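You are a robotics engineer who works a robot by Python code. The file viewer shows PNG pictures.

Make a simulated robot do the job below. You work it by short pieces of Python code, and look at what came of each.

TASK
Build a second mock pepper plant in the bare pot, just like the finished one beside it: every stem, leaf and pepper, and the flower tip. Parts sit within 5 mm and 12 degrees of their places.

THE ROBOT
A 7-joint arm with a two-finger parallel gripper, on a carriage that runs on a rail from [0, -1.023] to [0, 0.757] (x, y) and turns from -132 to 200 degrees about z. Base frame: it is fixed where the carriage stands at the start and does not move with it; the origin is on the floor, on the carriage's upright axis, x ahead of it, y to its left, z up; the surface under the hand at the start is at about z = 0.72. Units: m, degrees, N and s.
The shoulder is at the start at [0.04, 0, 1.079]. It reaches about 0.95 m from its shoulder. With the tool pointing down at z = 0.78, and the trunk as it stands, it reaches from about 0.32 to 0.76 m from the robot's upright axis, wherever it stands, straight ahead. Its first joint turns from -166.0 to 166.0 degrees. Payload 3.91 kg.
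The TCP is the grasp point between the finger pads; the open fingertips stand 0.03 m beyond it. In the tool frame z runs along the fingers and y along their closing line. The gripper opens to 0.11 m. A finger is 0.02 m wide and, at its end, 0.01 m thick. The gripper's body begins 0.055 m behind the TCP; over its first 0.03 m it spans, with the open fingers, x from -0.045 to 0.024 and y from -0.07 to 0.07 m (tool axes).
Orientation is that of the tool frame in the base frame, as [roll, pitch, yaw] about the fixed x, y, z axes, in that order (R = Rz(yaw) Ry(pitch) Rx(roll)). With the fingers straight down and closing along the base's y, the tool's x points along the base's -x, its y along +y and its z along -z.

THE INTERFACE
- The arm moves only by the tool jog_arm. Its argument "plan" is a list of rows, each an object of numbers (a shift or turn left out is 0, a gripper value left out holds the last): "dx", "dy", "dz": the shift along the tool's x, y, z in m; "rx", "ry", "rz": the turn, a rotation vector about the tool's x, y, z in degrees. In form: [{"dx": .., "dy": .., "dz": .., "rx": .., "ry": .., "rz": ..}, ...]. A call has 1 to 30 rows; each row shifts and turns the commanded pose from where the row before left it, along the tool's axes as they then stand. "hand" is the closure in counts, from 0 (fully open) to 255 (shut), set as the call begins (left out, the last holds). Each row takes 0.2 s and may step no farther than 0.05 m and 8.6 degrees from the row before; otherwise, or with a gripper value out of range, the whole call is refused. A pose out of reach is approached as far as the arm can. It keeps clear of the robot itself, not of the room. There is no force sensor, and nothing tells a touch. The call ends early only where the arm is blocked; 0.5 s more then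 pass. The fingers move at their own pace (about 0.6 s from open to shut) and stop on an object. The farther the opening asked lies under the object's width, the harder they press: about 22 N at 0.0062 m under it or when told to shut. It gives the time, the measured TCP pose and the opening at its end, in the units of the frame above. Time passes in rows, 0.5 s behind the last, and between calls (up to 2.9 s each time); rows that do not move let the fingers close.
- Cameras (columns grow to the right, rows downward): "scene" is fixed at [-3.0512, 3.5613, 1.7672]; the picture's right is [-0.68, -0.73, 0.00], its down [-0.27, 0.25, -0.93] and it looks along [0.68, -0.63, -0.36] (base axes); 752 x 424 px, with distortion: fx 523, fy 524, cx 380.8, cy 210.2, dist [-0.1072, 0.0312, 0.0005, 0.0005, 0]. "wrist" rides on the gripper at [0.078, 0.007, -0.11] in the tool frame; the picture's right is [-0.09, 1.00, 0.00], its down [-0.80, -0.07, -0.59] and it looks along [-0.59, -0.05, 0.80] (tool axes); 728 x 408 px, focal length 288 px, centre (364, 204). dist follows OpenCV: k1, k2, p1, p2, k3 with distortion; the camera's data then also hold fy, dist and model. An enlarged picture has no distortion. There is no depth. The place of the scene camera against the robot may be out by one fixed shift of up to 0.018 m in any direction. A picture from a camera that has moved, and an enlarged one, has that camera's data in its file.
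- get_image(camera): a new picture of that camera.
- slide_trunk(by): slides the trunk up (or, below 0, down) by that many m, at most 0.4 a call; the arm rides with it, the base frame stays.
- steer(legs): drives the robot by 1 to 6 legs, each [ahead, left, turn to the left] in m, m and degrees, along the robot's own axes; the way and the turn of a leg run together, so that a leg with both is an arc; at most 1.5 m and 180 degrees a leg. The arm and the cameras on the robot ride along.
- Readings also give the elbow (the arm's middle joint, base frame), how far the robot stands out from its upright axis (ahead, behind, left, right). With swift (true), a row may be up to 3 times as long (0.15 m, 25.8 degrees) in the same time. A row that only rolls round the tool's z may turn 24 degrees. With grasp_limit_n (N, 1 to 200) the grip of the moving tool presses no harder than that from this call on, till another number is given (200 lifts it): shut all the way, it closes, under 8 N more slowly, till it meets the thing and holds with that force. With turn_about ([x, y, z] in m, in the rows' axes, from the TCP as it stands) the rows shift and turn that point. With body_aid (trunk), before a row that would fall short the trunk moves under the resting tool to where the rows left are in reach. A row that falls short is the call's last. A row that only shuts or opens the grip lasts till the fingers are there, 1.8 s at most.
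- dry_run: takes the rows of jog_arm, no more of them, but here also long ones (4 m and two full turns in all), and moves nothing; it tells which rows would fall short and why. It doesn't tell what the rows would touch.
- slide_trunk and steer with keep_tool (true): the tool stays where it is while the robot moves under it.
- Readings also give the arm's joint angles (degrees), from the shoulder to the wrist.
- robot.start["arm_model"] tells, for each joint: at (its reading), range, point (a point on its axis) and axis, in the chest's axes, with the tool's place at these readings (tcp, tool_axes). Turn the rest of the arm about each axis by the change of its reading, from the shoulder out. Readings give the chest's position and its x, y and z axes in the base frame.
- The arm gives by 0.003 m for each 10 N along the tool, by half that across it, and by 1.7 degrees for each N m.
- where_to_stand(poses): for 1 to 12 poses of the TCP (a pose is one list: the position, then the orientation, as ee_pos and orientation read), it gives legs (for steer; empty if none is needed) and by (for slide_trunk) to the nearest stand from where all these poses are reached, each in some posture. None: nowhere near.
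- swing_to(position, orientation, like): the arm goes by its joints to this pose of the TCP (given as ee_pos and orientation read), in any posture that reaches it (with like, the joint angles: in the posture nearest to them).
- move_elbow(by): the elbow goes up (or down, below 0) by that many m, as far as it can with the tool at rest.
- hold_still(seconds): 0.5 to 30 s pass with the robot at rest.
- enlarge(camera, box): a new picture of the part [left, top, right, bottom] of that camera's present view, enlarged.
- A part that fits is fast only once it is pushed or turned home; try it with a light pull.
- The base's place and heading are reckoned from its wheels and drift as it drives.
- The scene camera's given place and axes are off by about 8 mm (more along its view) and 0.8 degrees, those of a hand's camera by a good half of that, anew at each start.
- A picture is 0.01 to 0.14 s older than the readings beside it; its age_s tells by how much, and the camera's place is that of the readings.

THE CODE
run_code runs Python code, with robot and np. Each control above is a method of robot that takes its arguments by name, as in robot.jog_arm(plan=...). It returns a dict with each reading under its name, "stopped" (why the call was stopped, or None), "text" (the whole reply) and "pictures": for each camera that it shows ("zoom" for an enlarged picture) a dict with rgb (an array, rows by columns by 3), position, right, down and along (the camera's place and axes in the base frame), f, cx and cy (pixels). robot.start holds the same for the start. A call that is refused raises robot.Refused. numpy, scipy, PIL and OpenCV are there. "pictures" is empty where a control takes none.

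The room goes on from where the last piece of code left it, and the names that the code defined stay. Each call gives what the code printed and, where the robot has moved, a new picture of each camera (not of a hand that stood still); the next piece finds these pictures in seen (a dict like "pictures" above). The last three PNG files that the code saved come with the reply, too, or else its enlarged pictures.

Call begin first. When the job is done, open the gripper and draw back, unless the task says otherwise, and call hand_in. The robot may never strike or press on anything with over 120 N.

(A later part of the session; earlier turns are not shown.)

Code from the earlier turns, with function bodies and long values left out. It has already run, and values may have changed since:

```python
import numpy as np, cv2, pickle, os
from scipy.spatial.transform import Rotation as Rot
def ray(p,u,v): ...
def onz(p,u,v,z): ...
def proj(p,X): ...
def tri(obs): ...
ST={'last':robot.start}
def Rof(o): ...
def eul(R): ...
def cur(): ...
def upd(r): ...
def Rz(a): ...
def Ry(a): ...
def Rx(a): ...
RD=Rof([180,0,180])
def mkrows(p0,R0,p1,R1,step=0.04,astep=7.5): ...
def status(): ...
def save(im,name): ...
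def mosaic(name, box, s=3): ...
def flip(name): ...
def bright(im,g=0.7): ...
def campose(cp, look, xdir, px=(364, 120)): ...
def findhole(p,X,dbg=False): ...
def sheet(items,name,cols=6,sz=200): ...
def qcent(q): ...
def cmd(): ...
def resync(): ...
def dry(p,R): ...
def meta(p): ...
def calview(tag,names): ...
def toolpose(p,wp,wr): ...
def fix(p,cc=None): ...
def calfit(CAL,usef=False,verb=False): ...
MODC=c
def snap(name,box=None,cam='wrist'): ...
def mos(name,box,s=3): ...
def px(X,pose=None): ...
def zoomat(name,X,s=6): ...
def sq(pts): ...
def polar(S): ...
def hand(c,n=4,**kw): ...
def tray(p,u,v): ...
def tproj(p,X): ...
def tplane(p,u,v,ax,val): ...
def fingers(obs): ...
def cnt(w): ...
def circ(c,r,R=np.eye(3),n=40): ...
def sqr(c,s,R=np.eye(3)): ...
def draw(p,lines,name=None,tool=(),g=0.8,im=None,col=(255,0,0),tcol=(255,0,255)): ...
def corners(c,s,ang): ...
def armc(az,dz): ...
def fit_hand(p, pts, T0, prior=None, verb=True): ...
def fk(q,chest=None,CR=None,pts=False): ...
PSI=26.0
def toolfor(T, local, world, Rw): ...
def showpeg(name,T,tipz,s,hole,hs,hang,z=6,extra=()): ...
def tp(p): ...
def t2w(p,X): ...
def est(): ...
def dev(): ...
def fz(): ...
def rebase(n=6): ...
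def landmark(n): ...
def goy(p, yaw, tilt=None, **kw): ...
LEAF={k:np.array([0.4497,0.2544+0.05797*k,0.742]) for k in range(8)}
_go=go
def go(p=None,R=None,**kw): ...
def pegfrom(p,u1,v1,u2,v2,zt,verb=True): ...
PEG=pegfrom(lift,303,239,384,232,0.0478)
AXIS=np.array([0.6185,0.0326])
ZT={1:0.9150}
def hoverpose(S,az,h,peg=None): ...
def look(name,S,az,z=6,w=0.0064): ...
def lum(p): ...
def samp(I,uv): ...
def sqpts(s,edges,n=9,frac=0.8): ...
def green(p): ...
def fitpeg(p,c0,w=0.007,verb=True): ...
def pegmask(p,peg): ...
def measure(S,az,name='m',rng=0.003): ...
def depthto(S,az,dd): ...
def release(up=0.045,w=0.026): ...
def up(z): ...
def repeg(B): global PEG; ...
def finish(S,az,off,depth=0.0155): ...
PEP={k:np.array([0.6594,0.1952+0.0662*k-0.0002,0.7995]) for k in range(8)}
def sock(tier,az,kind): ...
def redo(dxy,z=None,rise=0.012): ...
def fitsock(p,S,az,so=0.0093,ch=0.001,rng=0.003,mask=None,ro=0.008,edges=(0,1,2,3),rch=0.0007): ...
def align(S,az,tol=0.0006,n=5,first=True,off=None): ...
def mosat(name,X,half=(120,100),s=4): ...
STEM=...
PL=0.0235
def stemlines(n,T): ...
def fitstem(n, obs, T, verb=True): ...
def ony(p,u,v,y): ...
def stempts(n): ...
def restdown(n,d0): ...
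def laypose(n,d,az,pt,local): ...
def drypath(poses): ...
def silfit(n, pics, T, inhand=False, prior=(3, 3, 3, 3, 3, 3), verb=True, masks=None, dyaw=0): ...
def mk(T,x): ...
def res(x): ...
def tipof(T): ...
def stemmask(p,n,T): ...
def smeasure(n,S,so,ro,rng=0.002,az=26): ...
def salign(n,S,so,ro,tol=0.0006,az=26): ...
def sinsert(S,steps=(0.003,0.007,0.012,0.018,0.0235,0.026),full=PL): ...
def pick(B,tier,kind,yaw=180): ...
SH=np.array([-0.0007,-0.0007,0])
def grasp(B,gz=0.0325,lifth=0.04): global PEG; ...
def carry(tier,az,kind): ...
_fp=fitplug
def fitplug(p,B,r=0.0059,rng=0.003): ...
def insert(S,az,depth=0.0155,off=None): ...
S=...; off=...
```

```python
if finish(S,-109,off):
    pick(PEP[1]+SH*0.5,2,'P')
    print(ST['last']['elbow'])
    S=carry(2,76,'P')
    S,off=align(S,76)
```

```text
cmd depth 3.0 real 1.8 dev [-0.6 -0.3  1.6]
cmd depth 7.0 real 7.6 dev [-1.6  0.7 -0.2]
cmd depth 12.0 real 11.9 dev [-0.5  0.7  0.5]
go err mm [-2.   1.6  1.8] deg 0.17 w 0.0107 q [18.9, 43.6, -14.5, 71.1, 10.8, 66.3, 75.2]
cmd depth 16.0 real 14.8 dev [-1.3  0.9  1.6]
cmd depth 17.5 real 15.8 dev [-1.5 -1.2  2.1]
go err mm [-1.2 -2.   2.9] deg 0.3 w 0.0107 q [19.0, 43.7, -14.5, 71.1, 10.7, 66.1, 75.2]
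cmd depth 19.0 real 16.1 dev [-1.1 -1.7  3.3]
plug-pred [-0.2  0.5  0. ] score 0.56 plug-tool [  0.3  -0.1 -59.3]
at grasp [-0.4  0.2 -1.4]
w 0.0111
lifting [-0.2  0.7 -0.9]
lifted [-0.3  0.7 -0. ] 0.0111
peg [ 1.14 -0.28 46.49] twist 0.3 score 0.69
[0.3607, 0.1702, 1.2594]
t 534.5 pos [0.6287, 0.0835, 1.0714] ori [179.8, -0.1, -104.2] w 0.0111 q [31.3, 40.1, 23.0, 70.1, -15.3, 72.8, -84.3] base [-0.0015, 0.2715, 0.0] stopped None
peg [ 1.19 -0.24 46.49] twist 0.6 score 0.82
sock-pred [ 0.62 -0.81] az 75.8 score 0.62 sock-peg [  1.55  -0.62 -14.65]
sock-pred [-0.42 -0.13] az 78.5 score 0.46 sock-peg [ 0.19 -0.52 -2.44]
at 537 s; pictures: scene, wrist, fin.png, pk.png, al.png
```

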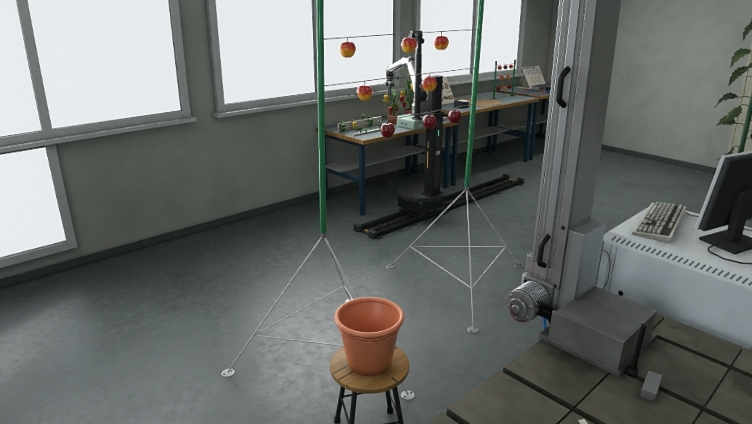

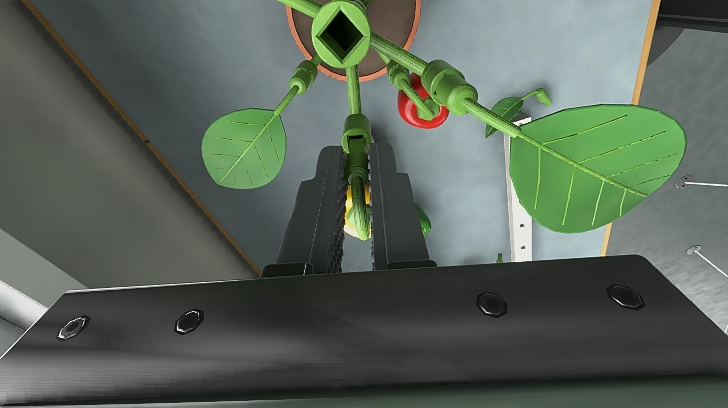

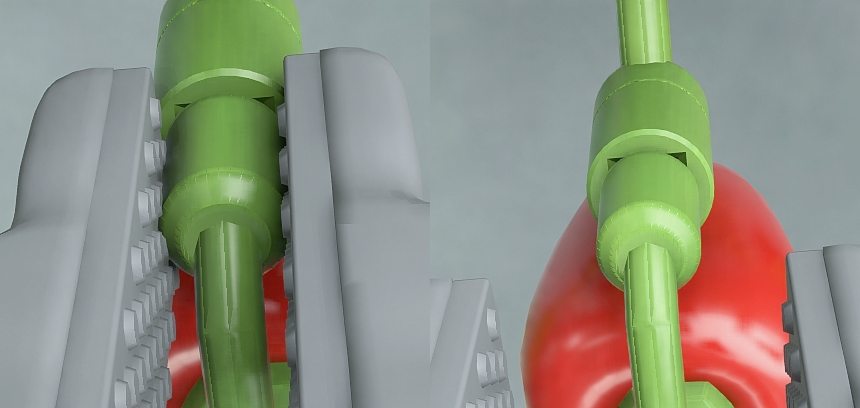

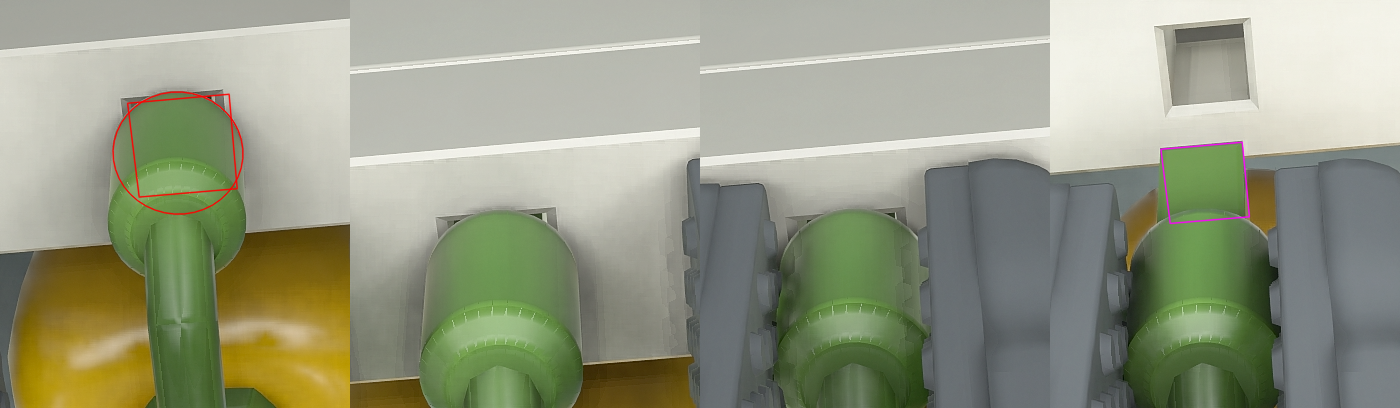

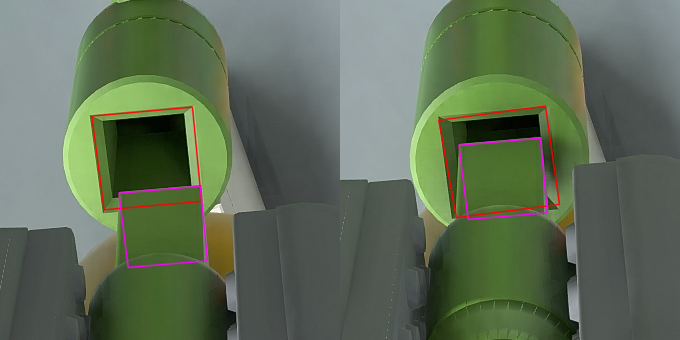

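```python
if finish(S,76,off):
    up(1.13);hand(cnt(0.05),1)
    T3=(np.array([0.4443,-0.0596,0.8336]),Rz(90.4-25))
    Rp=Rz(5)@Ry(-24)@RD;Gt=T3[0]-[0,0,0.015];pp=Gt-Rp@[0,0,0.015]
    path=[([0.50,0.10,1.14],Rz(10)@RD),([0.40,-0.05,1.12],Rz(5)@Ry(-10)@RD),(pp-Rp@[0,0,0.10],Rp)]
    d=drypath(path+[(pp,Rp)]);print(d)
    if d.startswith('every'):
        for p,R in path: go(p,R)
        ST['yaw']=5
        go(pp-Rp@[0,0,0.05],Rp,step=0.012,post=2)
        w1=mos('w1',[220,0,500,220],4);draw(w1,stemlines(3,T3),'a')
        r=robot.enlarge(camera='scene',box=[370,85,440,135]);save(r['pictures']['zoom'],'b')
```

```text
cmd depth 3.0 real 3.7 dev [-0.8 -0.3 -0.3]
cmd depth 7.0 real 7.7 dev [-1.2 -0.  -0.3]
cmd depth 12.0 real 12.4 dev [0.  0.4 0. ]
cmd depth 16.0 real 14.8 dev [-0.5  0.8  1.6]
8
every row is in reach
go err mm [-2.1  0.8 -2.4] deg 0.51 w 0.0498 q [30.0, 15.7, 11.2, 95.4, -3.3, 68.7, -27.9]
go err mm [-0.2  2.1 -1.4] deg 0.0 w 0.0498 q [48.2, 12.3, 3.4, 103.5, 8.1, 58.0, -53.7]
go err mm [-1.5  0.2 -0.3] deg 0.37 w 0.0498 q [67.1, 29.8, 18.4, 119.5, 31.5, 20.9, -85.2]
go err mm [-1.1  1.   0.5] deg 0.47 w 0.0498 q [65.6, 37.1, 19.6, 117.4, 31.8, 15.2, -85.8]
at 551 s; pictures: scene, wrist, fin.png, a.png, b.png
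```

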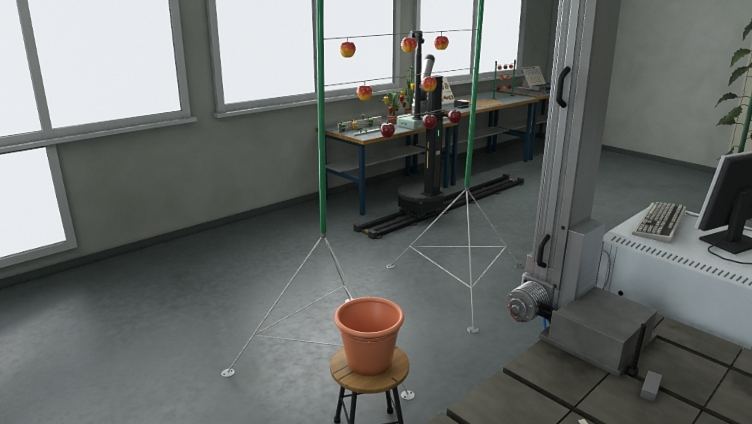

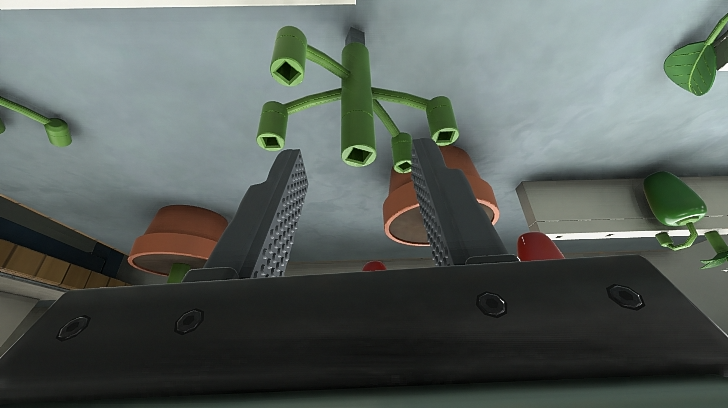

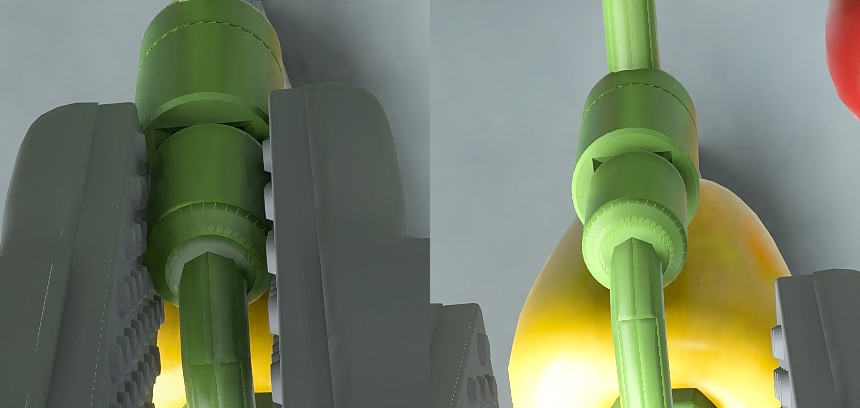

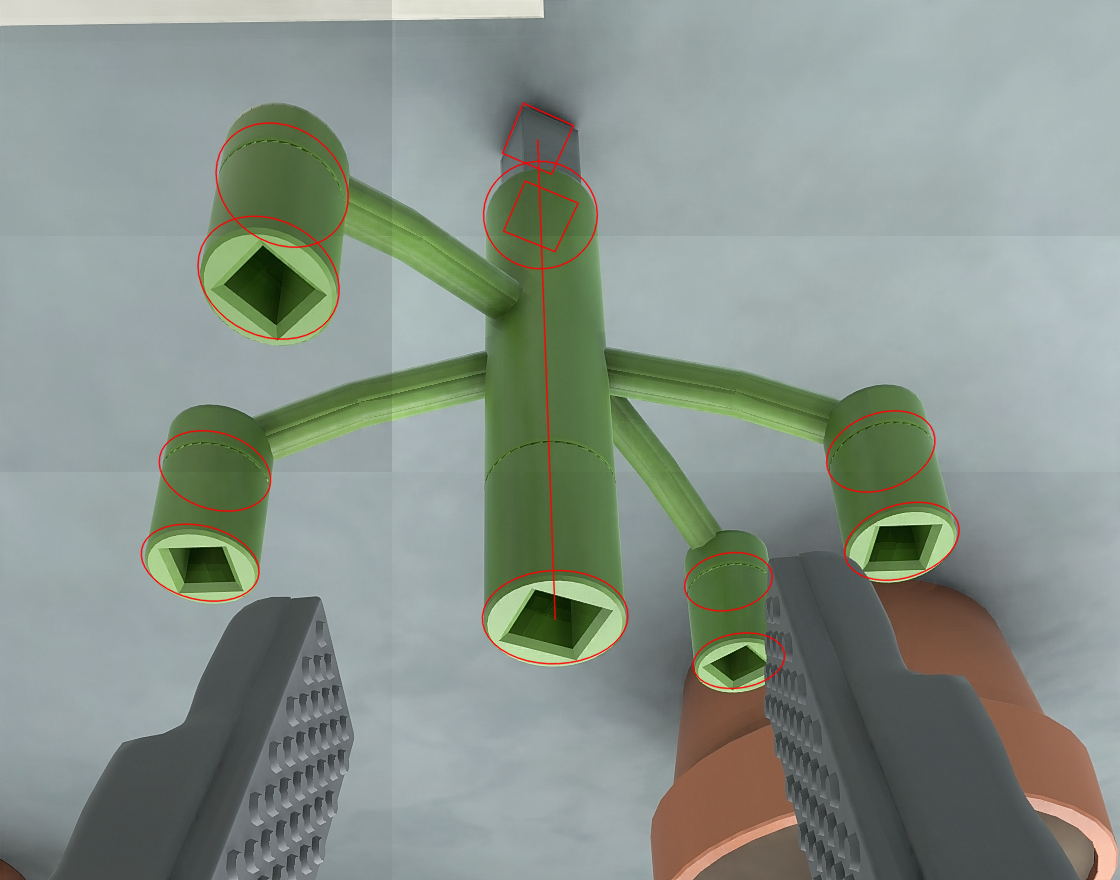

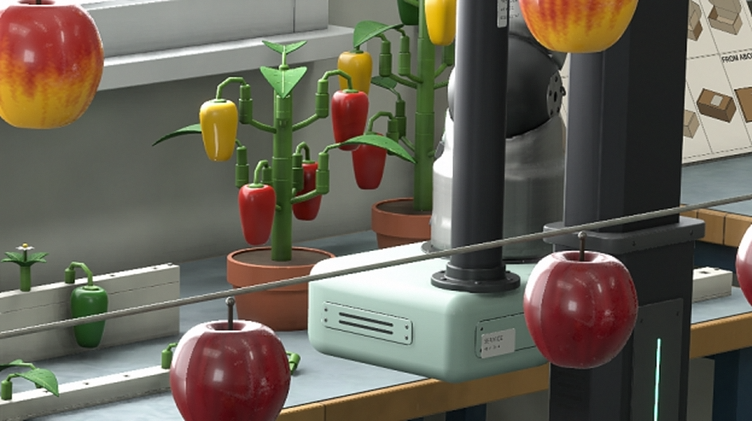

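```python
STEM[3]['r']=0.0095
T3=silfit(3,[w1],T3,prior=(2,2,0.5,0.3,0.3,2));print(T3[0],eul(T3[1]))
Gt=T3[0]-[0,0,0.015];pp=Gt-Rp@[0,0,0.015]
hand(cnt(0.034),3)
go(pp-Rp@[0,0,0.02],Rp,step=0.008,post=1,quiet=True);p=snap('x');t_,R_=tp(p);e=R_.T@(Gt-t_)*1000;print(e)
go(pp+Rp@[0,0.5*e[1]/1000,0],Rp,step=0.006,post=2,quiet=True);p=snap('x');t_,R_=tp(p);print(R_.T@(Gt-t_)*1000)
print(hand(cnt(0.024),3),hand(255,5));print(dev())
post=snap('post');t_,R_=tp(post);INH=(R_.T@(T3[0]-t_),R_.T@T3[1])
p0=cmd()[0]
go(p0+[-0.003,0,0.012],step=0.004,quiet=True);go(p0+[-0.02,-0.005,0.04],step=0.01,quiet=True);go(p0+[-0.06,-0.02,0.055],step=0.015,post=1)
lift=mos('lift',[210,0,510,250],4)
INH2=silfit(3,[lift],INH,inhand=True,prior=(1,1,1,1,1,2))
save(draw(lift,[],tool=stemlines(3,INH2)),'a');print(INH2[0],INH2[1][:,2])
```

```text
silfit [0.85 0.06 0.27 0.23 0.44 0.18] n 190 med 0.07 mad 1.47
[ 0.4454 -0.0597  0.8339] [ 0.4902 -0.0247 65.5846]
[-0.2831  0.0653 35.7157]
[-0.6141 -0.2141 15.0352]
0.0246 0.019
[-0.1  0.4  0. ]
go err mm [ 1.  -0.  -0.6] deg 0.49 w 0.019 q [72.8, 35.3, 21.6, 119.1, 29.9, 17.3, -88.8]
silfit [-0.33 -0.08  0.39  0.09  0.04 -0.11] n 147 med 0.17 mad 1.24
[-0.0071 -0.0003  0.0018] [-0.4171 -0.0083 -0.9088]
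at 560 s; pictures: scene, wrist, a.png
```

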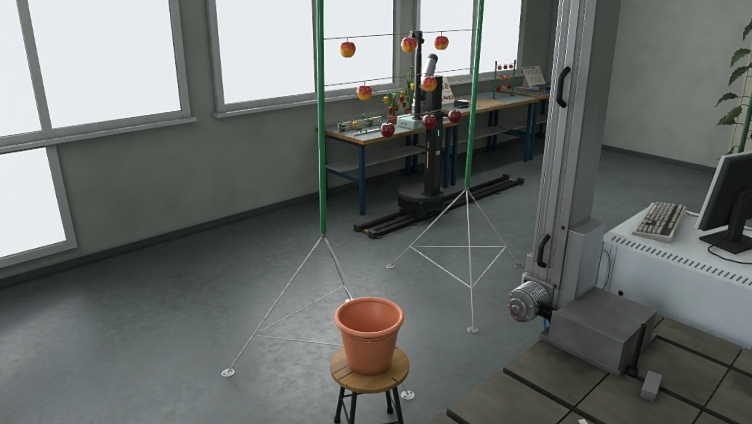

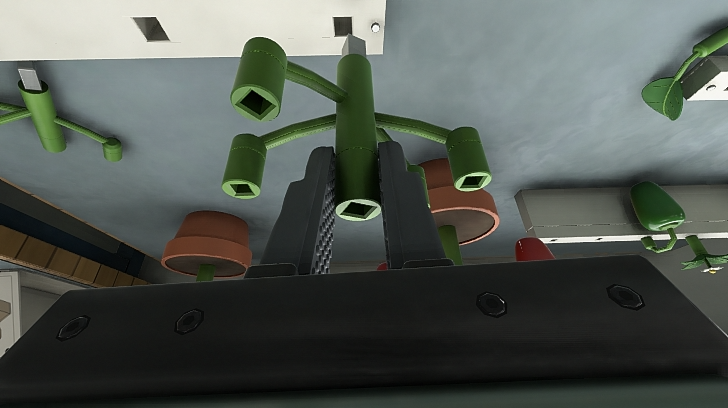

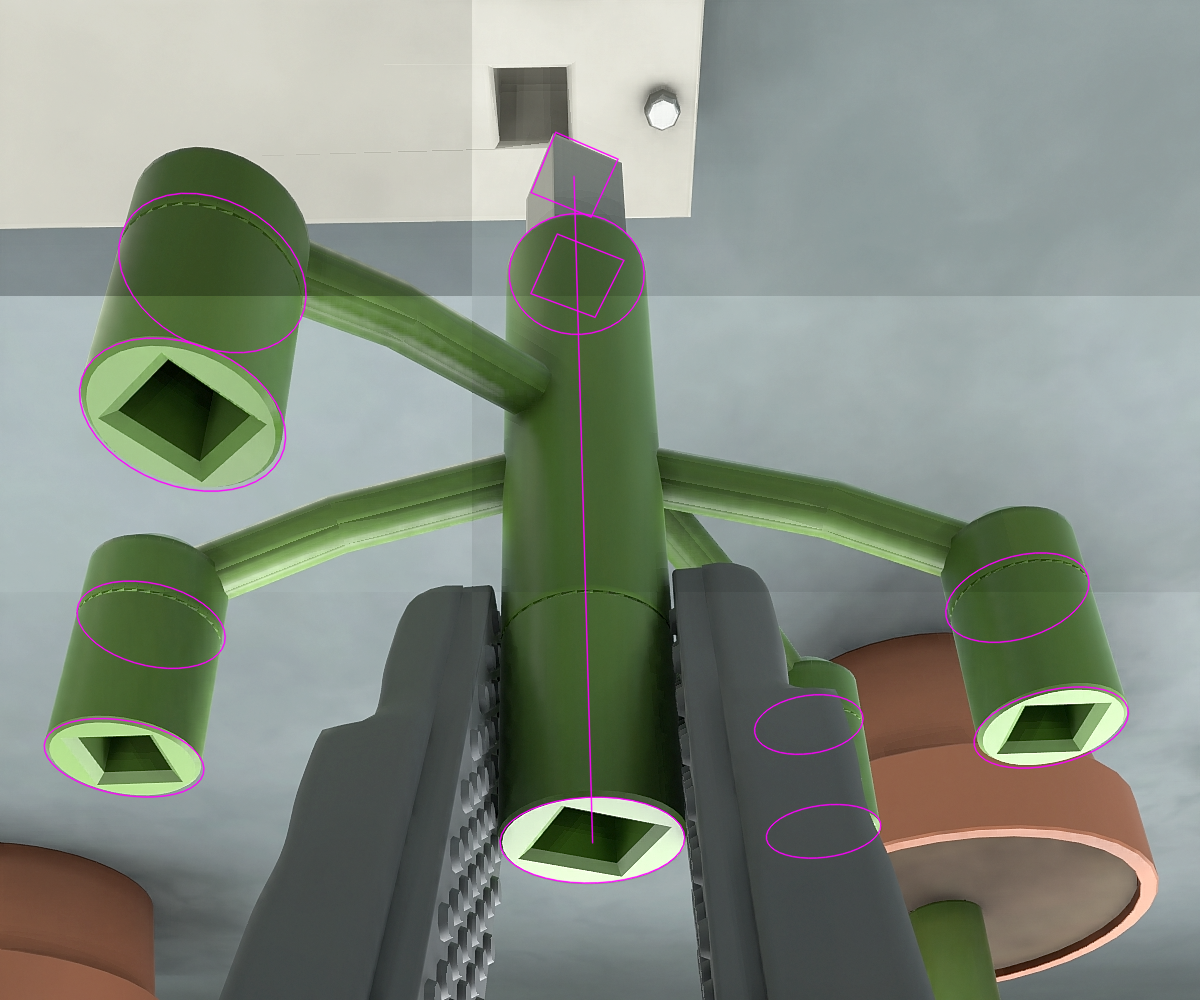

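```python
INH=INH2
TOP2=np.r_[AXIS,ZT[2]]
pI,RI=toolfor(INH,[0,0,-0.09-PL],TOP2+[0,0,0.03],Rz(PSI));print(pI,eul(RI))
p0=cmd()[0]
path=[(np.r_[p0[:2],1.19],Rp),([0.48,0.02,1.20],RI),(np.r_[pI[:2],1.19],RI)]
d=drypath(path+[(pI,RI)]);print(d)
if d.startswith('every'):
    for p,R in path: go(p,R)
    go(pI,RI,step=0.012,post=2)
    ST['yaw']=-34
    a=zoomat('a',TOP2+[0,0,0.008],6)
    for so in(0.012,0.0123,0.0126):
        Sm,am,sc=fitsock(a,TOP2,26,so,0.001,ro=0.0107,rng=0.004);print(so,(Sm-TOP2)*1000,am,sc)
    draw(a,[sqr(Sm,0.0123,Rz(am))],'a',tool=stemlines(3,INH)[:4])
```

```text
[0.6127 0.037  1.1473] [-179.4764   24.6539  145.3049]
7
every row is in reach
go err mm [-1.6  0.5 -0.4] deg 0.22 w 0.019 q [67.8, 7.4, 14.4, 100.7, 21.2, 60.5, -67.0]
go err mm [-2.5  1.7 -1.5] deg 0.67 w 0.019 q [47.9, 4.2, 20.3, 103.4, -6.8, 47.8, 10.3]
go err mm [-0.7  1.9  0. ] deg 0.11 w 0.019 q [36.4, 23.0, 22.4, 81.0, -20.0, 55.2, 25.8]
go err mm [-1.4 -0.2  0.2] deg 0.11 w 0.019 q [35.8, 24.0, 21.1, 86.2, -21.2, 49.0, 27.6]
0.012 [-0.219   0.2563  0.    ] 25.995961272308158 0.5602014383888219
0.0123 [0.4096 0.7946 0.    ] 25.644296302583378 0.5512703697544862
0.0126 [ 0.7042 -0.304   0.    ] 26.22490020203075 0.5834461957822086
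at 567 s; pictures: scene, wrist, a.png
```

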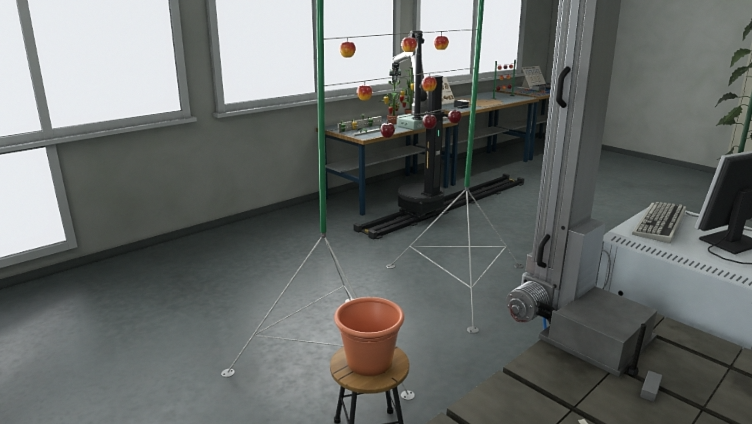

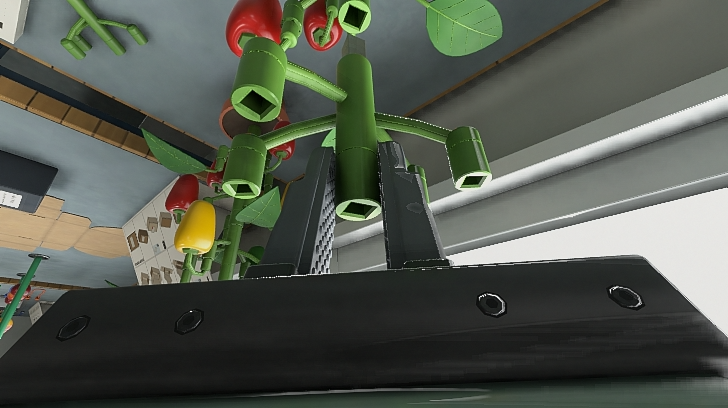

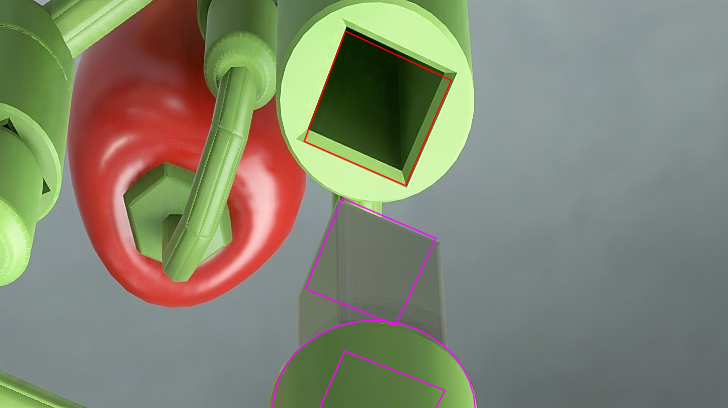

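```python
print(sq([onz(a,*u,ZT[2]) for u in[(343,18),(458,72),(407,186),(303,140)]]))
best=None
for so in(0.0128,0.013,0.0132,0.0134):
    Sm,am,sc=fitsock(a,TOP2,26,so,0.001,ro=0.0107,rng=0.004);print(so,(Sm-TOP2)*1000,am,sc)
    if best is None or sc>best[0]: best=(sc,so,Sm)
STEM[3]['pw']=0.0105
S,off=salign(3,best[2],best[1],0.0107)
```

```text
(array([0.6189, 0.0328, 1.0052]), 26.6, 13.14)
0.0128 [ 0.7121 -0.338   0.    ] 26.194879343995815 0.5815134302756877
0.013 [ 0.5139 -0.0211  0.    ] 26.211415336750242 0.6188985656812327
0.0132 [ 0.1416 -0.0135  0.    ] 26.0219821019753 0.6291357031703311
0.0134 [0.1214 0.0103 0.    ] 25.897040191260654 0.6498810914388157
sock-pred [-0.  0.] az 25.9 score 0.65 sock-peg [  1.32   0.24 -29.94]
sock-pred [-0.19  0.07] az 26.0 score 0.49 sock-peg [-0.9  -0.27 -2.99]
sock-pred [ 0.07 -0.36] az 26.0 score 0.48 sock-peg [-0.04 -0.35 -2.53]
at 570 s; pictures: scene, wrist, al.png
```

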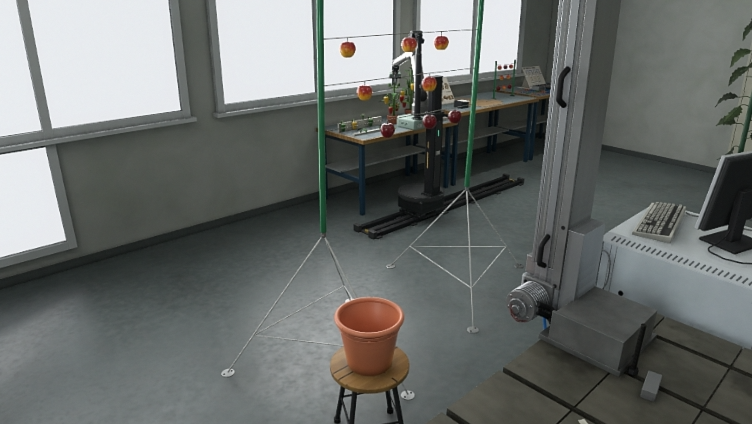

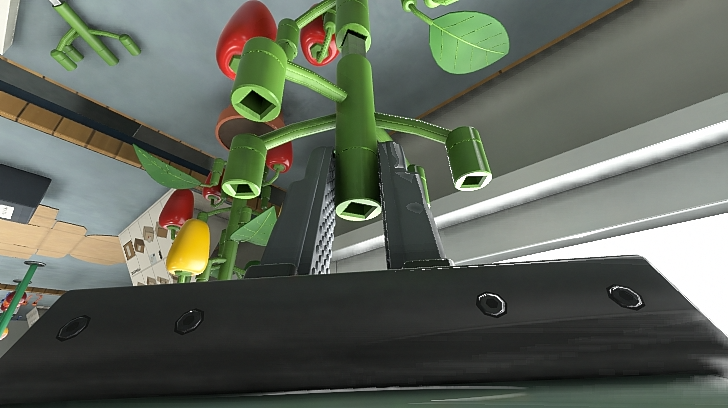

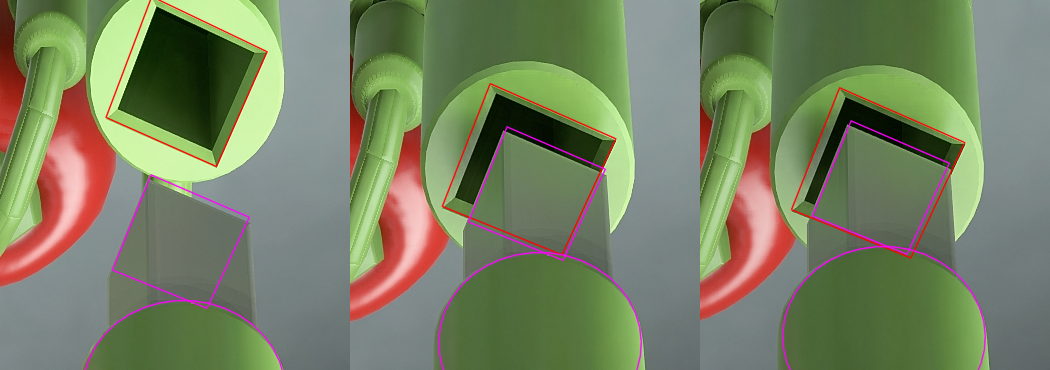

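```python
ok=sinsert(S,steps=(0.003,0.007,0.012,0.018,0.023,0.0255))
a=mos('seat',[210,0,510,250],3);save(draw(a,[],tool=stemlines(3,INH)),'a')
if ok:
    go(cmd()[0]+[0,0,0.0022],quiet=True);hand(cnt(0.032),5)
    go(cmd()[0]+[0,0,0.05],step=0.01,quiet=True);hand(0,1)
    go([0.57,0.05,1.21],Rz(-10)@RD,post=2)
    a=mos('t3top',[200,0,520,250],3);ZT[3]=1.0955
    draw(a,stemlines(3,(np.r_[AXIS,ZT[3]],Rz(26))),'b')
```

```text
cmd depth 3.0 real 3.0 dev [0.3 0.2 0.4] [-0.  -0.1  0.2]
cmd depth 7.0 real 7.1 dev [0.1 0.2 0.2] [-0.  -0.1  0.2]
cmd depth 12.0 real 12.2 dev [ 0.4 -0.6  0.1] [-0.1 -0.1  0.1]
cmd depth 18.0 real 17.6 dev [ 0.8 -0.   0.8] [-0.1  0.   0.1]
cmd depth 23.0 real 23.4 dev [ 0.1  0.2 -0. ] [-0.1  0.   0.1]
cmd depth 25.5 real 24.1 dev [-0.  -0.6  1.8] [ 0.  -0.2  0.1]
go err mm [-1.6 -0.5 -0.1] deg 0.55 w 0.1099 q [40.5, 30.0, 29.4, 65.4, -14.2, 87.4, -3.8]
at 580 s; pictures: scene, wrist, a.png, b.png
```

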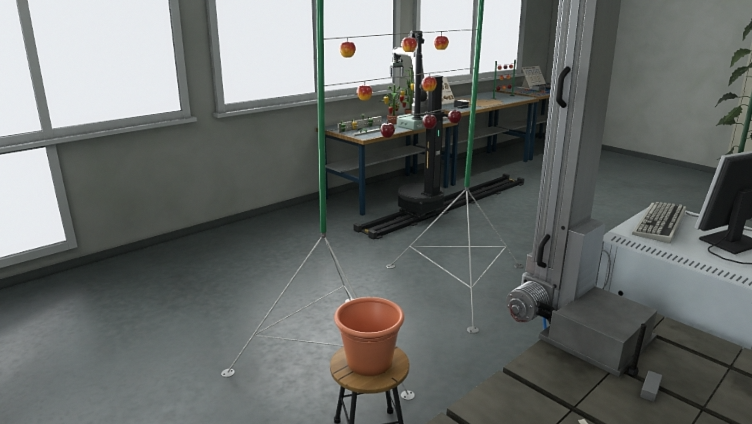

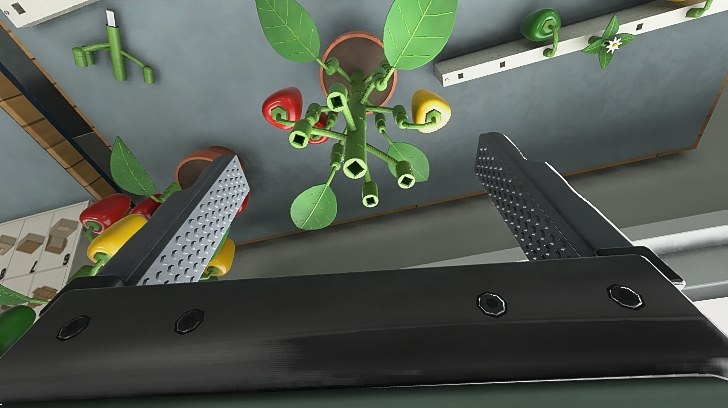

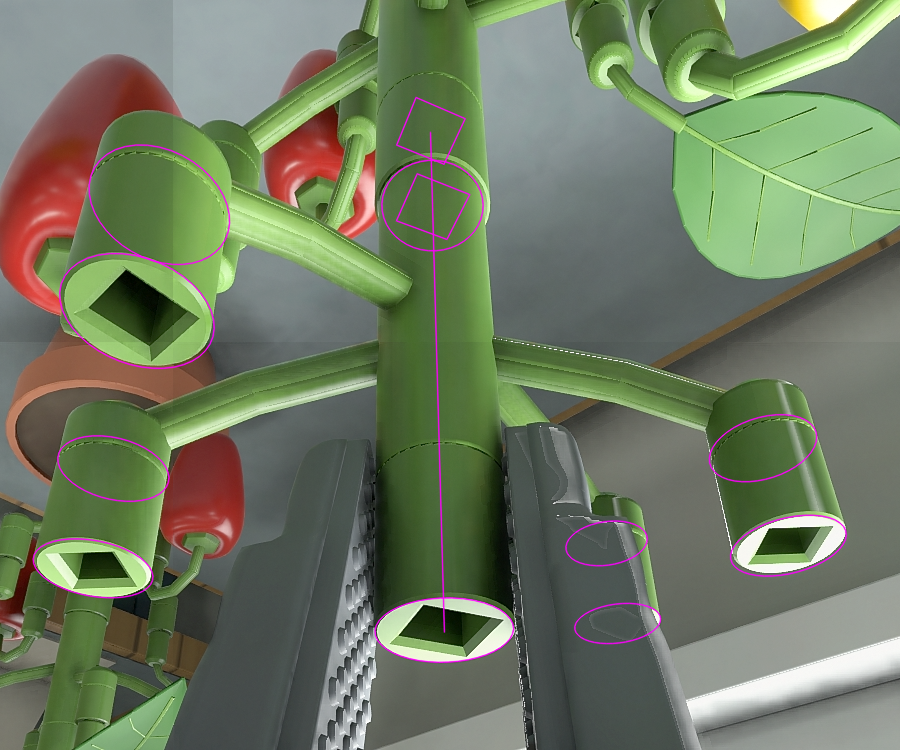

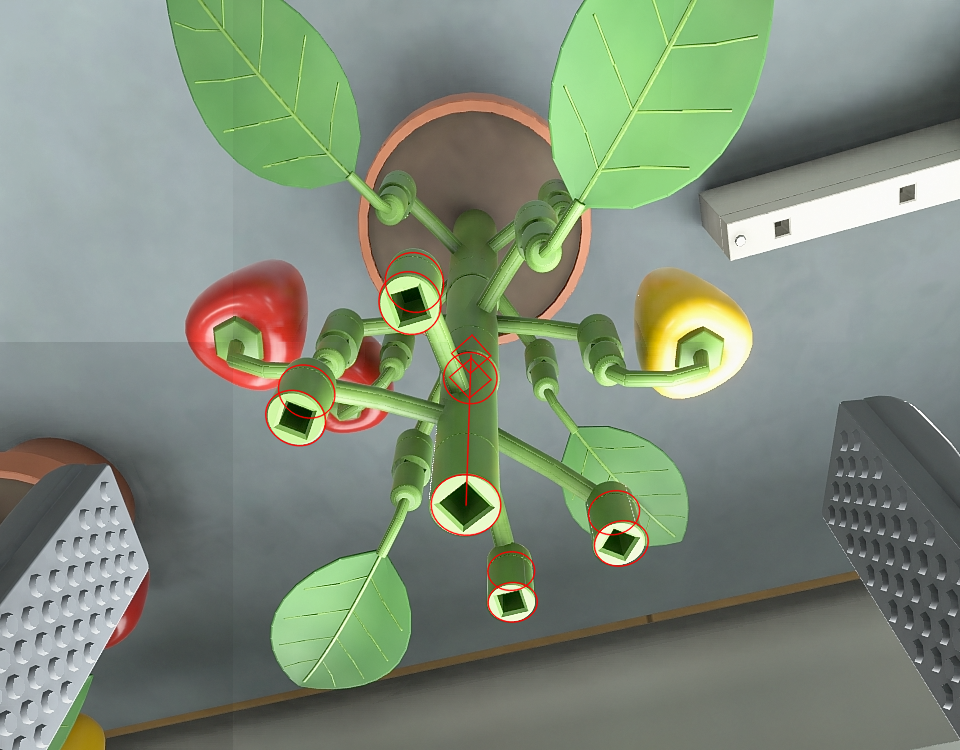

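```python
go([0.50,0.30,1.18],Rz(30)@RD,quiet=True);ST['yaw']=30
r=upd(robot.slide_trunk(by=0.055));print(r['chest position'],r['trunk travel left (down, up)'])
rebase()
def carry(tier,az,kind,zs=None):
    zs=zs or ZT[tier]+(0.15 if kind=='P' else 0.10)
    up(0.99);S=sock(tier,az,kind)
    go([0.50,max(cmd()[0][1],0.35),zs],quiet=True)
    goy([0.48,0.32,zs],az,quiet=True)
    d=drypath([(np.r_[hoverpose(S,az,0)[:2],zs],Rz(az)@RD),(hoverpose(S,az,-0.016),Rz(az)@RD)])
    if not d.startswith('every'): raise RuntimeError(d)
    go(np.r_[hoverpose(S,az,0)[:2],zs],quiet=True)
    go(hoverpose(S,az,0.04),step=0.02,quiet=True);status()
    p=snap('chk',[300,115,421,183]);fitpeg(p,PEG)
    return S
def pick(B,tier,kind,yaw=180):
    zs=ZT[tier]+0.11
    if cmd()[0][1]<0.25: up(zs)
    hand(cnt(0.028),1)
    goy([0.48,0.36,max(cmd()[0][2],0.95)],min(max(ST['yaw'],60),yaw),quiet=True)
    goy(np.r_[B[:2],0.94],yaw,quiet=True)
    grasp(B)
pick(PEP[2]+SH*0.5,3,'P')
S=carry(3,1,'P',zs=1.225)
S,off=align(S,1)
```

```text
[0.0007, 0.2725, 1.1338] [-0.579, 0.011]
rebased [0.5006 0.3003 1.2345] [-179.7   -0.1 -150.2] [0.1557 0.291  0.2224]
go err mm [-0.9  3.5  1.2] deg 0.37 w 0.0275 q [24.9, 64.2, 54.0, 78.3, -53.5, 64.6, -143.9]
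go err mm [0.  3.4 0.6] deg 0.3 w 0.0275 q [23.0, 70.9, 50.0, 77.3, -57.7, 58.5, -142.1]
plug-pred [0.3 0.2 0. ] score 0.57 plug-tool [  0.8  -2.1 -61.1]
at grasp [-1.   1.4  2.6]
w 0.011
lifting [-0.8  0.7  1.6]
lifted [-0.4  1.6  2.1] 0.011
peg [ 1.14  0.02 49.18] twist 0.3 score 0.71
4
t 614.5 pos [0.6691, 0.0345, 1.164] ori [179.6, 0.2, -178.8] w 0.011 q [33.2, 51.5, 32.3, 45.2, -24.4, 88.1, -12.0] base [-0.0015, 0.2715, 0.0] stopped None
peg [ 1.18 -0.01 49.18] twist 0.2 score 0.82
sock-pred [ 0.44 -0.6 ] az 0.2 score 0.58 sock-peg [  1.14  -1.63 -14.58]
sock-pred [-0.54 -0.18] az 1.6 score 0.46 sock-peg [-0.24 -0.8  -2.61]
sock-pred [ 0.52 -0.08] az -0.9 score 0.48 sock-peg [ 0.2  -0.57 -3.21]
at 619 s; pictures: scene, wrist, pk.png, al.png
```

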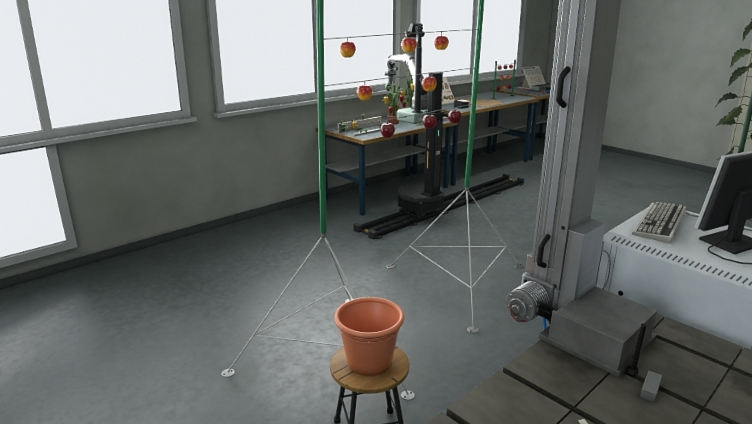

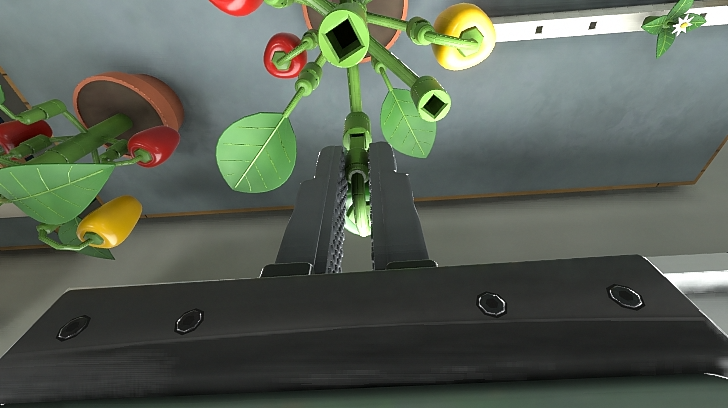

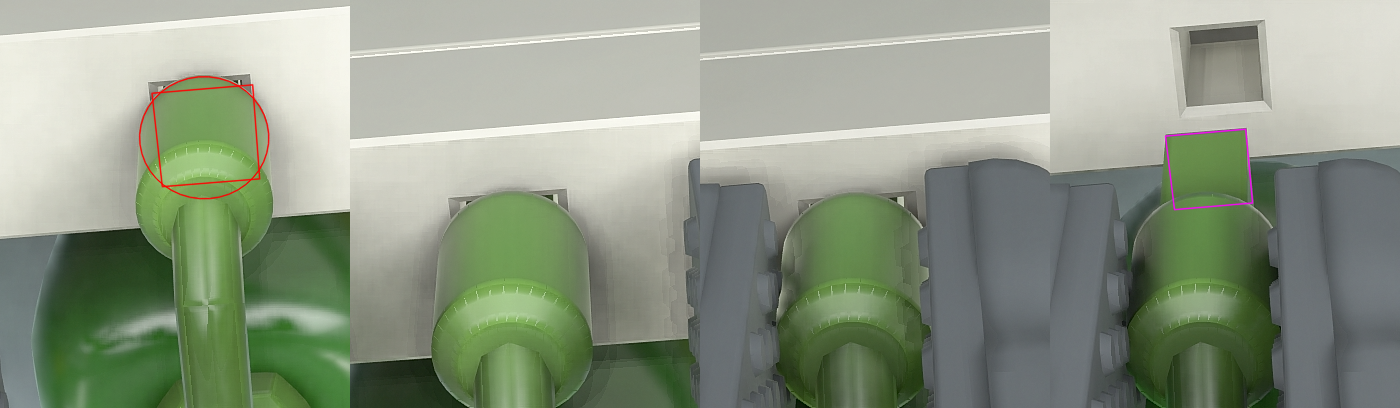

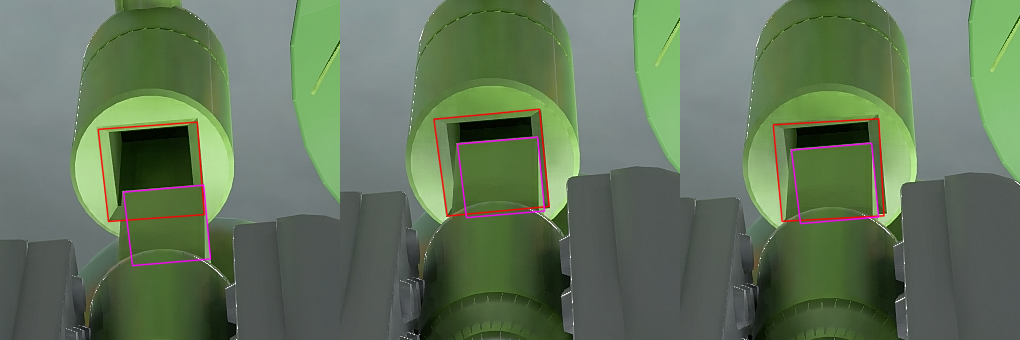

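```python
def plantpts(c,psi,tiers):
    out=[]
    for n in tiers:
        z=0.915+0.09*(n-1)
        out+=[np.r_[c,zz] for zz in np.arange(z-0.09,z+0.001,0.015)]
        for az,k in STEM[n]['arms']:
            e=np.array([np.cos(np.radians(az+psi)),np.sin(np.radians(az+psi)),0]);t=np.array([-e[1],e[0],0]);o_=np.r_[c,z]
            if k=='L':
                R_=0.163 if n<3 else 0.134;w=0.027 if n<3 else 0.02
                for f_,ww,dz in((0,0.008,0.01),(0.25,0.003,0.02),(0.4,w*.9,0.025),(0.6,w,0.026),(0.8,w*.6,0.02),(1,0,0.01)):
                    for s in(-1,0,1): out.append(o_+e*(0.05+(R_-0.05)*f_)+t*ww*s+[0,0,dz])
            else:
                out+=[o_+e*0.05,o_+e*0.07+[0,0,0.012]]
                for dz in(-0.02,-0.05,-0.08):
                    for a_ in range(0,360,60): out.append(o_+e*0.086+Rz(a_)@[0.022,0,0]+[0,0,dz])
    return np.array(out)
OBS=np.vstack([plantpts(MODC,-8,[1,2,3,4]),[np.r_[MODC,1.24]],plantpts(AXIS,26,[1,2,3])])
def segd(P_,a,b):
    t=np.clip((P_-a)@(b-a)/((b-a)@(b-a)),0,1);return np.linalg.norm(P_-a-t[:,None]*(b-a),axis=1).min()
def clear(q=None):
    q=ST['last']['joint angles'] if q is None else q
    p,R,J,A=fk(q,pts=True)
    return dict(upper=round(segd(OBS,J[1],J[3])-0.065,3),fore=round(segd(OBS,J[3],J[5])-0.055,3),wrist=round(segd(OBS,J[5],p-R[:,2]*0.10)-0.055,3),elbow=J[3].round(2))
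print(clear([23.0,70.9,50.0,77.3,-57.7,58.5,-142.1]))
def go(p=None,R=None,**kw):
    p0,_=cmd();r=_go(p,R,**kw)
    if p is not None and np.linalg.norm(np.array(p)-p0)>0.06 and kw.get('step',0.04)>=0.03:
        d=dev()/1000;rv=Rot.from_matrix(cur()[1]@cmd()[1].T).as_rotvec()
        if np.linalg.norm(d)<0.004 and np.linalg.norm(rv)<0.015: ST['cmd']=(ST['cmd'][0]+0.15*d,Rot.from_rotvec(0.15*rv).as_matrix()@ST['cmd'][1])
    c=clear()
    if min(c['upper'],c['fore'],c['wrist'])<0.03: print('CLOSE',c)
    return r
ok=finish(S,1,off)
if ok:
    pick(PEP[5]+SH*0.5,3,'P');print(clear())
    S=carry(3,-179,'P')
    S,off=align(S,-179)
```

```text
{'upper': np.float64(0.168), 'fore': np.float64(0.105), 'wrist': np.float64(0.138), 'elbow': array([0.39, 0.16, 1.24])}
cmd depth 3.0 real 3.1 dev [-1.4  0.3  0.3]
cmd depth 7.0 real 7.1 dev [-1.1  1.4  0.3]
cmd depth 12.0 real 12.5 dev [ 0.1  1.2 -0.1]
cmd depth 16.0 real 16.8 dev [-0.3  0.9 -0.4]
cmd depth 17.5 real 16.9 dev [-0.2  0.7  1. ]
cmd depth 19.0 real 17.2 dev [-0.3  0.6  2.2]
plug-pred [ 0.1 -0.4  0. ] score 0.61 plug-tool [  1.   -2.9 -60.5]
at grasp [-0.2  2.9  2. ]
w 0.0107
lifting [-0.2  2.2  1.2]
lifted [0.7 2.6 2.1] 0.0107
peg [ 0.4   0.13 49.  ] twist 0.3 score 0.68
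{'upper': np.float64(0.185), 'fore': np.float64(0.194), 'wrist': np.float64(0.338), 'elbow': array([0.42, 0.29, 1.2 ])}
4
t 659.4 pos [0.5681, 0.0337, 1.1632] ori [180.0, -0.1, 1.2] w 0.0107 q [-8.0, 40.6, -55.0, 77.6, 33.1, 78.3, 132.3] base [-0.0015, 0.2715, 0.0] stopped None
peg [ 0.6  -0.04 49.  ] twist 0.1 score 0.65
sock-pred [1.72 0.47] az -179.3 score 0.61 sock-peg [  1.92  -1.06 -13.64]
sock-pred [-0.3  -0.62] az -178.4 score 0.56 sock-peg [ 0.58 -0.24 -2.08]
at 662 s; pictures: scene, wrist, fin.png, pk.png, al.png
```

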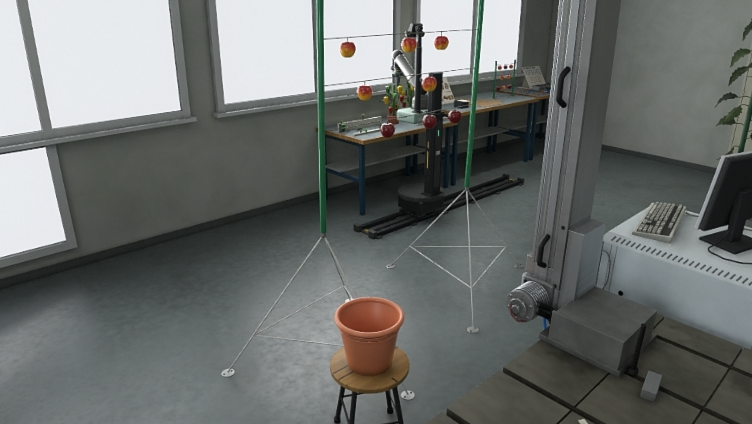

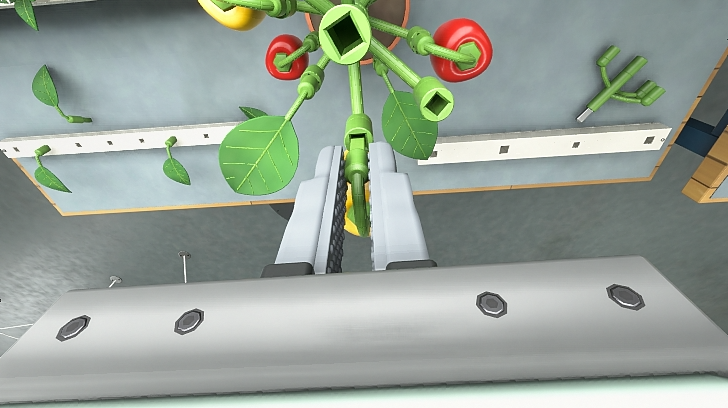

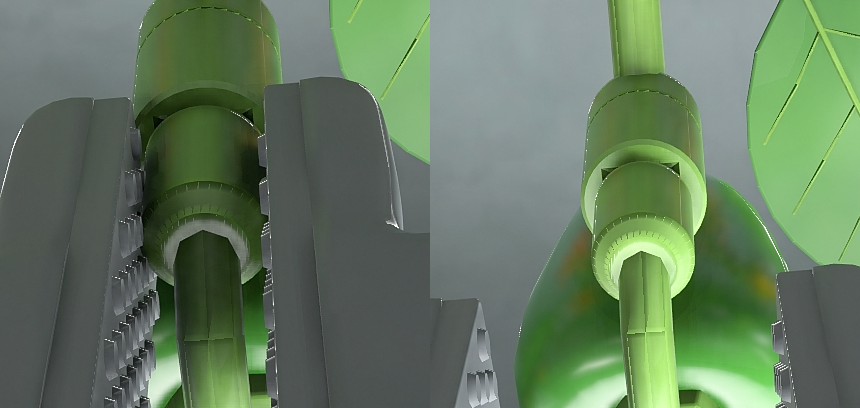

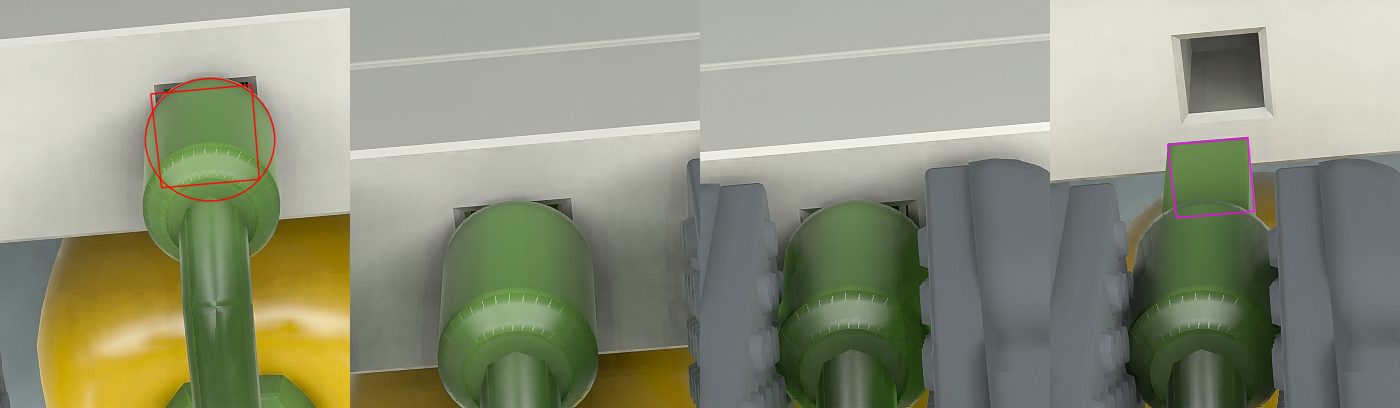

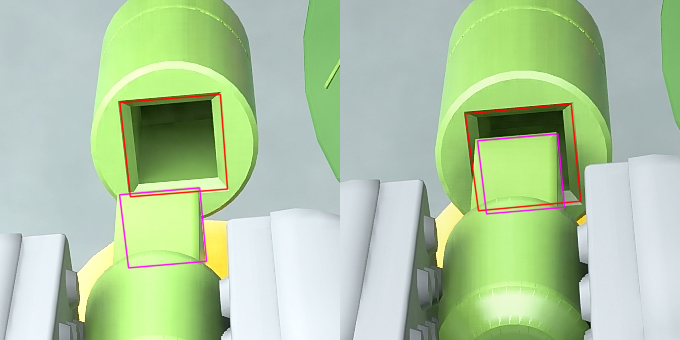

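```python
ok=finish(S,-179,off)
if ok:
    pick(LEAF[6]+SH*0.5,3,'L');print(clear())
    S=carry(3,51,'L')
    S,off=align(S,51)
```

```text
cmd depth 3.0 real 3.8 dev [ 0.5  1.1 -0.4]
cmd depth 7.0 real 7.0 dev [0.7 0.9 0.4]
cmd depth 12.0 real 13.7 dev [-0.3  1.  -1.3]
cmd depth 16.0 real 15.9 dev [-0.3  1.5  0.5]
cmd depth 17.5 real 16.5 dev [-0.4  1.2  1.4]
plug-pred [-0.3  0.1  0. ] score 0.58 plug-tool [  0.   -1.4 -59.6]
at grasp [0.  2.8 1.4]
w 0.0107
lifting [1.  1.1 0.6]
lifted [0.7 1.2 0.5] 0.0107
peg [ 0.57  0.09 47.87] twist 0.0 score 0.75
{'upper': np.float64(0.376), 'fore': np.float64(0.373), 'wrist': np.float64(0.404), 'elbow': array([0.32, 0.45, 1.32])}
4
go err mm [-0.4  0.4 -3. ] deg 0.38 w 0.0107 q [12.0, 42.1, -13.7, 53.8, 9.5, 85.1, -74.2]
t 699.7 pos [0.6503, 0.0724, 1.1694] ori [179.8, 0.2, -128.8] w 0.0107 q [11.8, 42.2, -13.5, 57.2, 9.4, 81.5, -74.3] base [-0.0015, 0.2715, 0.0] stopped None
peg [ 0.62 -0.01 47.87] twist -0.2 score 0.84
sock-pred [ 0.79 -0.08] az 50.8 score 0.54 sock-peg [  0.9   -0.99 -13.16]
sock-pred [-0.47  0.23] az 50.7 score 0.39 sock-peg [-0.67  0.43 -1.48]
sock-pred [-0.08 -0.24] az 50.5 score 0.42 sock-peg [ 0.1  -0.84 -2.11]
sock-pred [0.43 0.5 ] az 51.2 score 0.43 sock-peg [-0.42 -0.21 -1.8 ]
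at 705 s; pictures: scene, wrist, fin.png, pk.png, al.png
```

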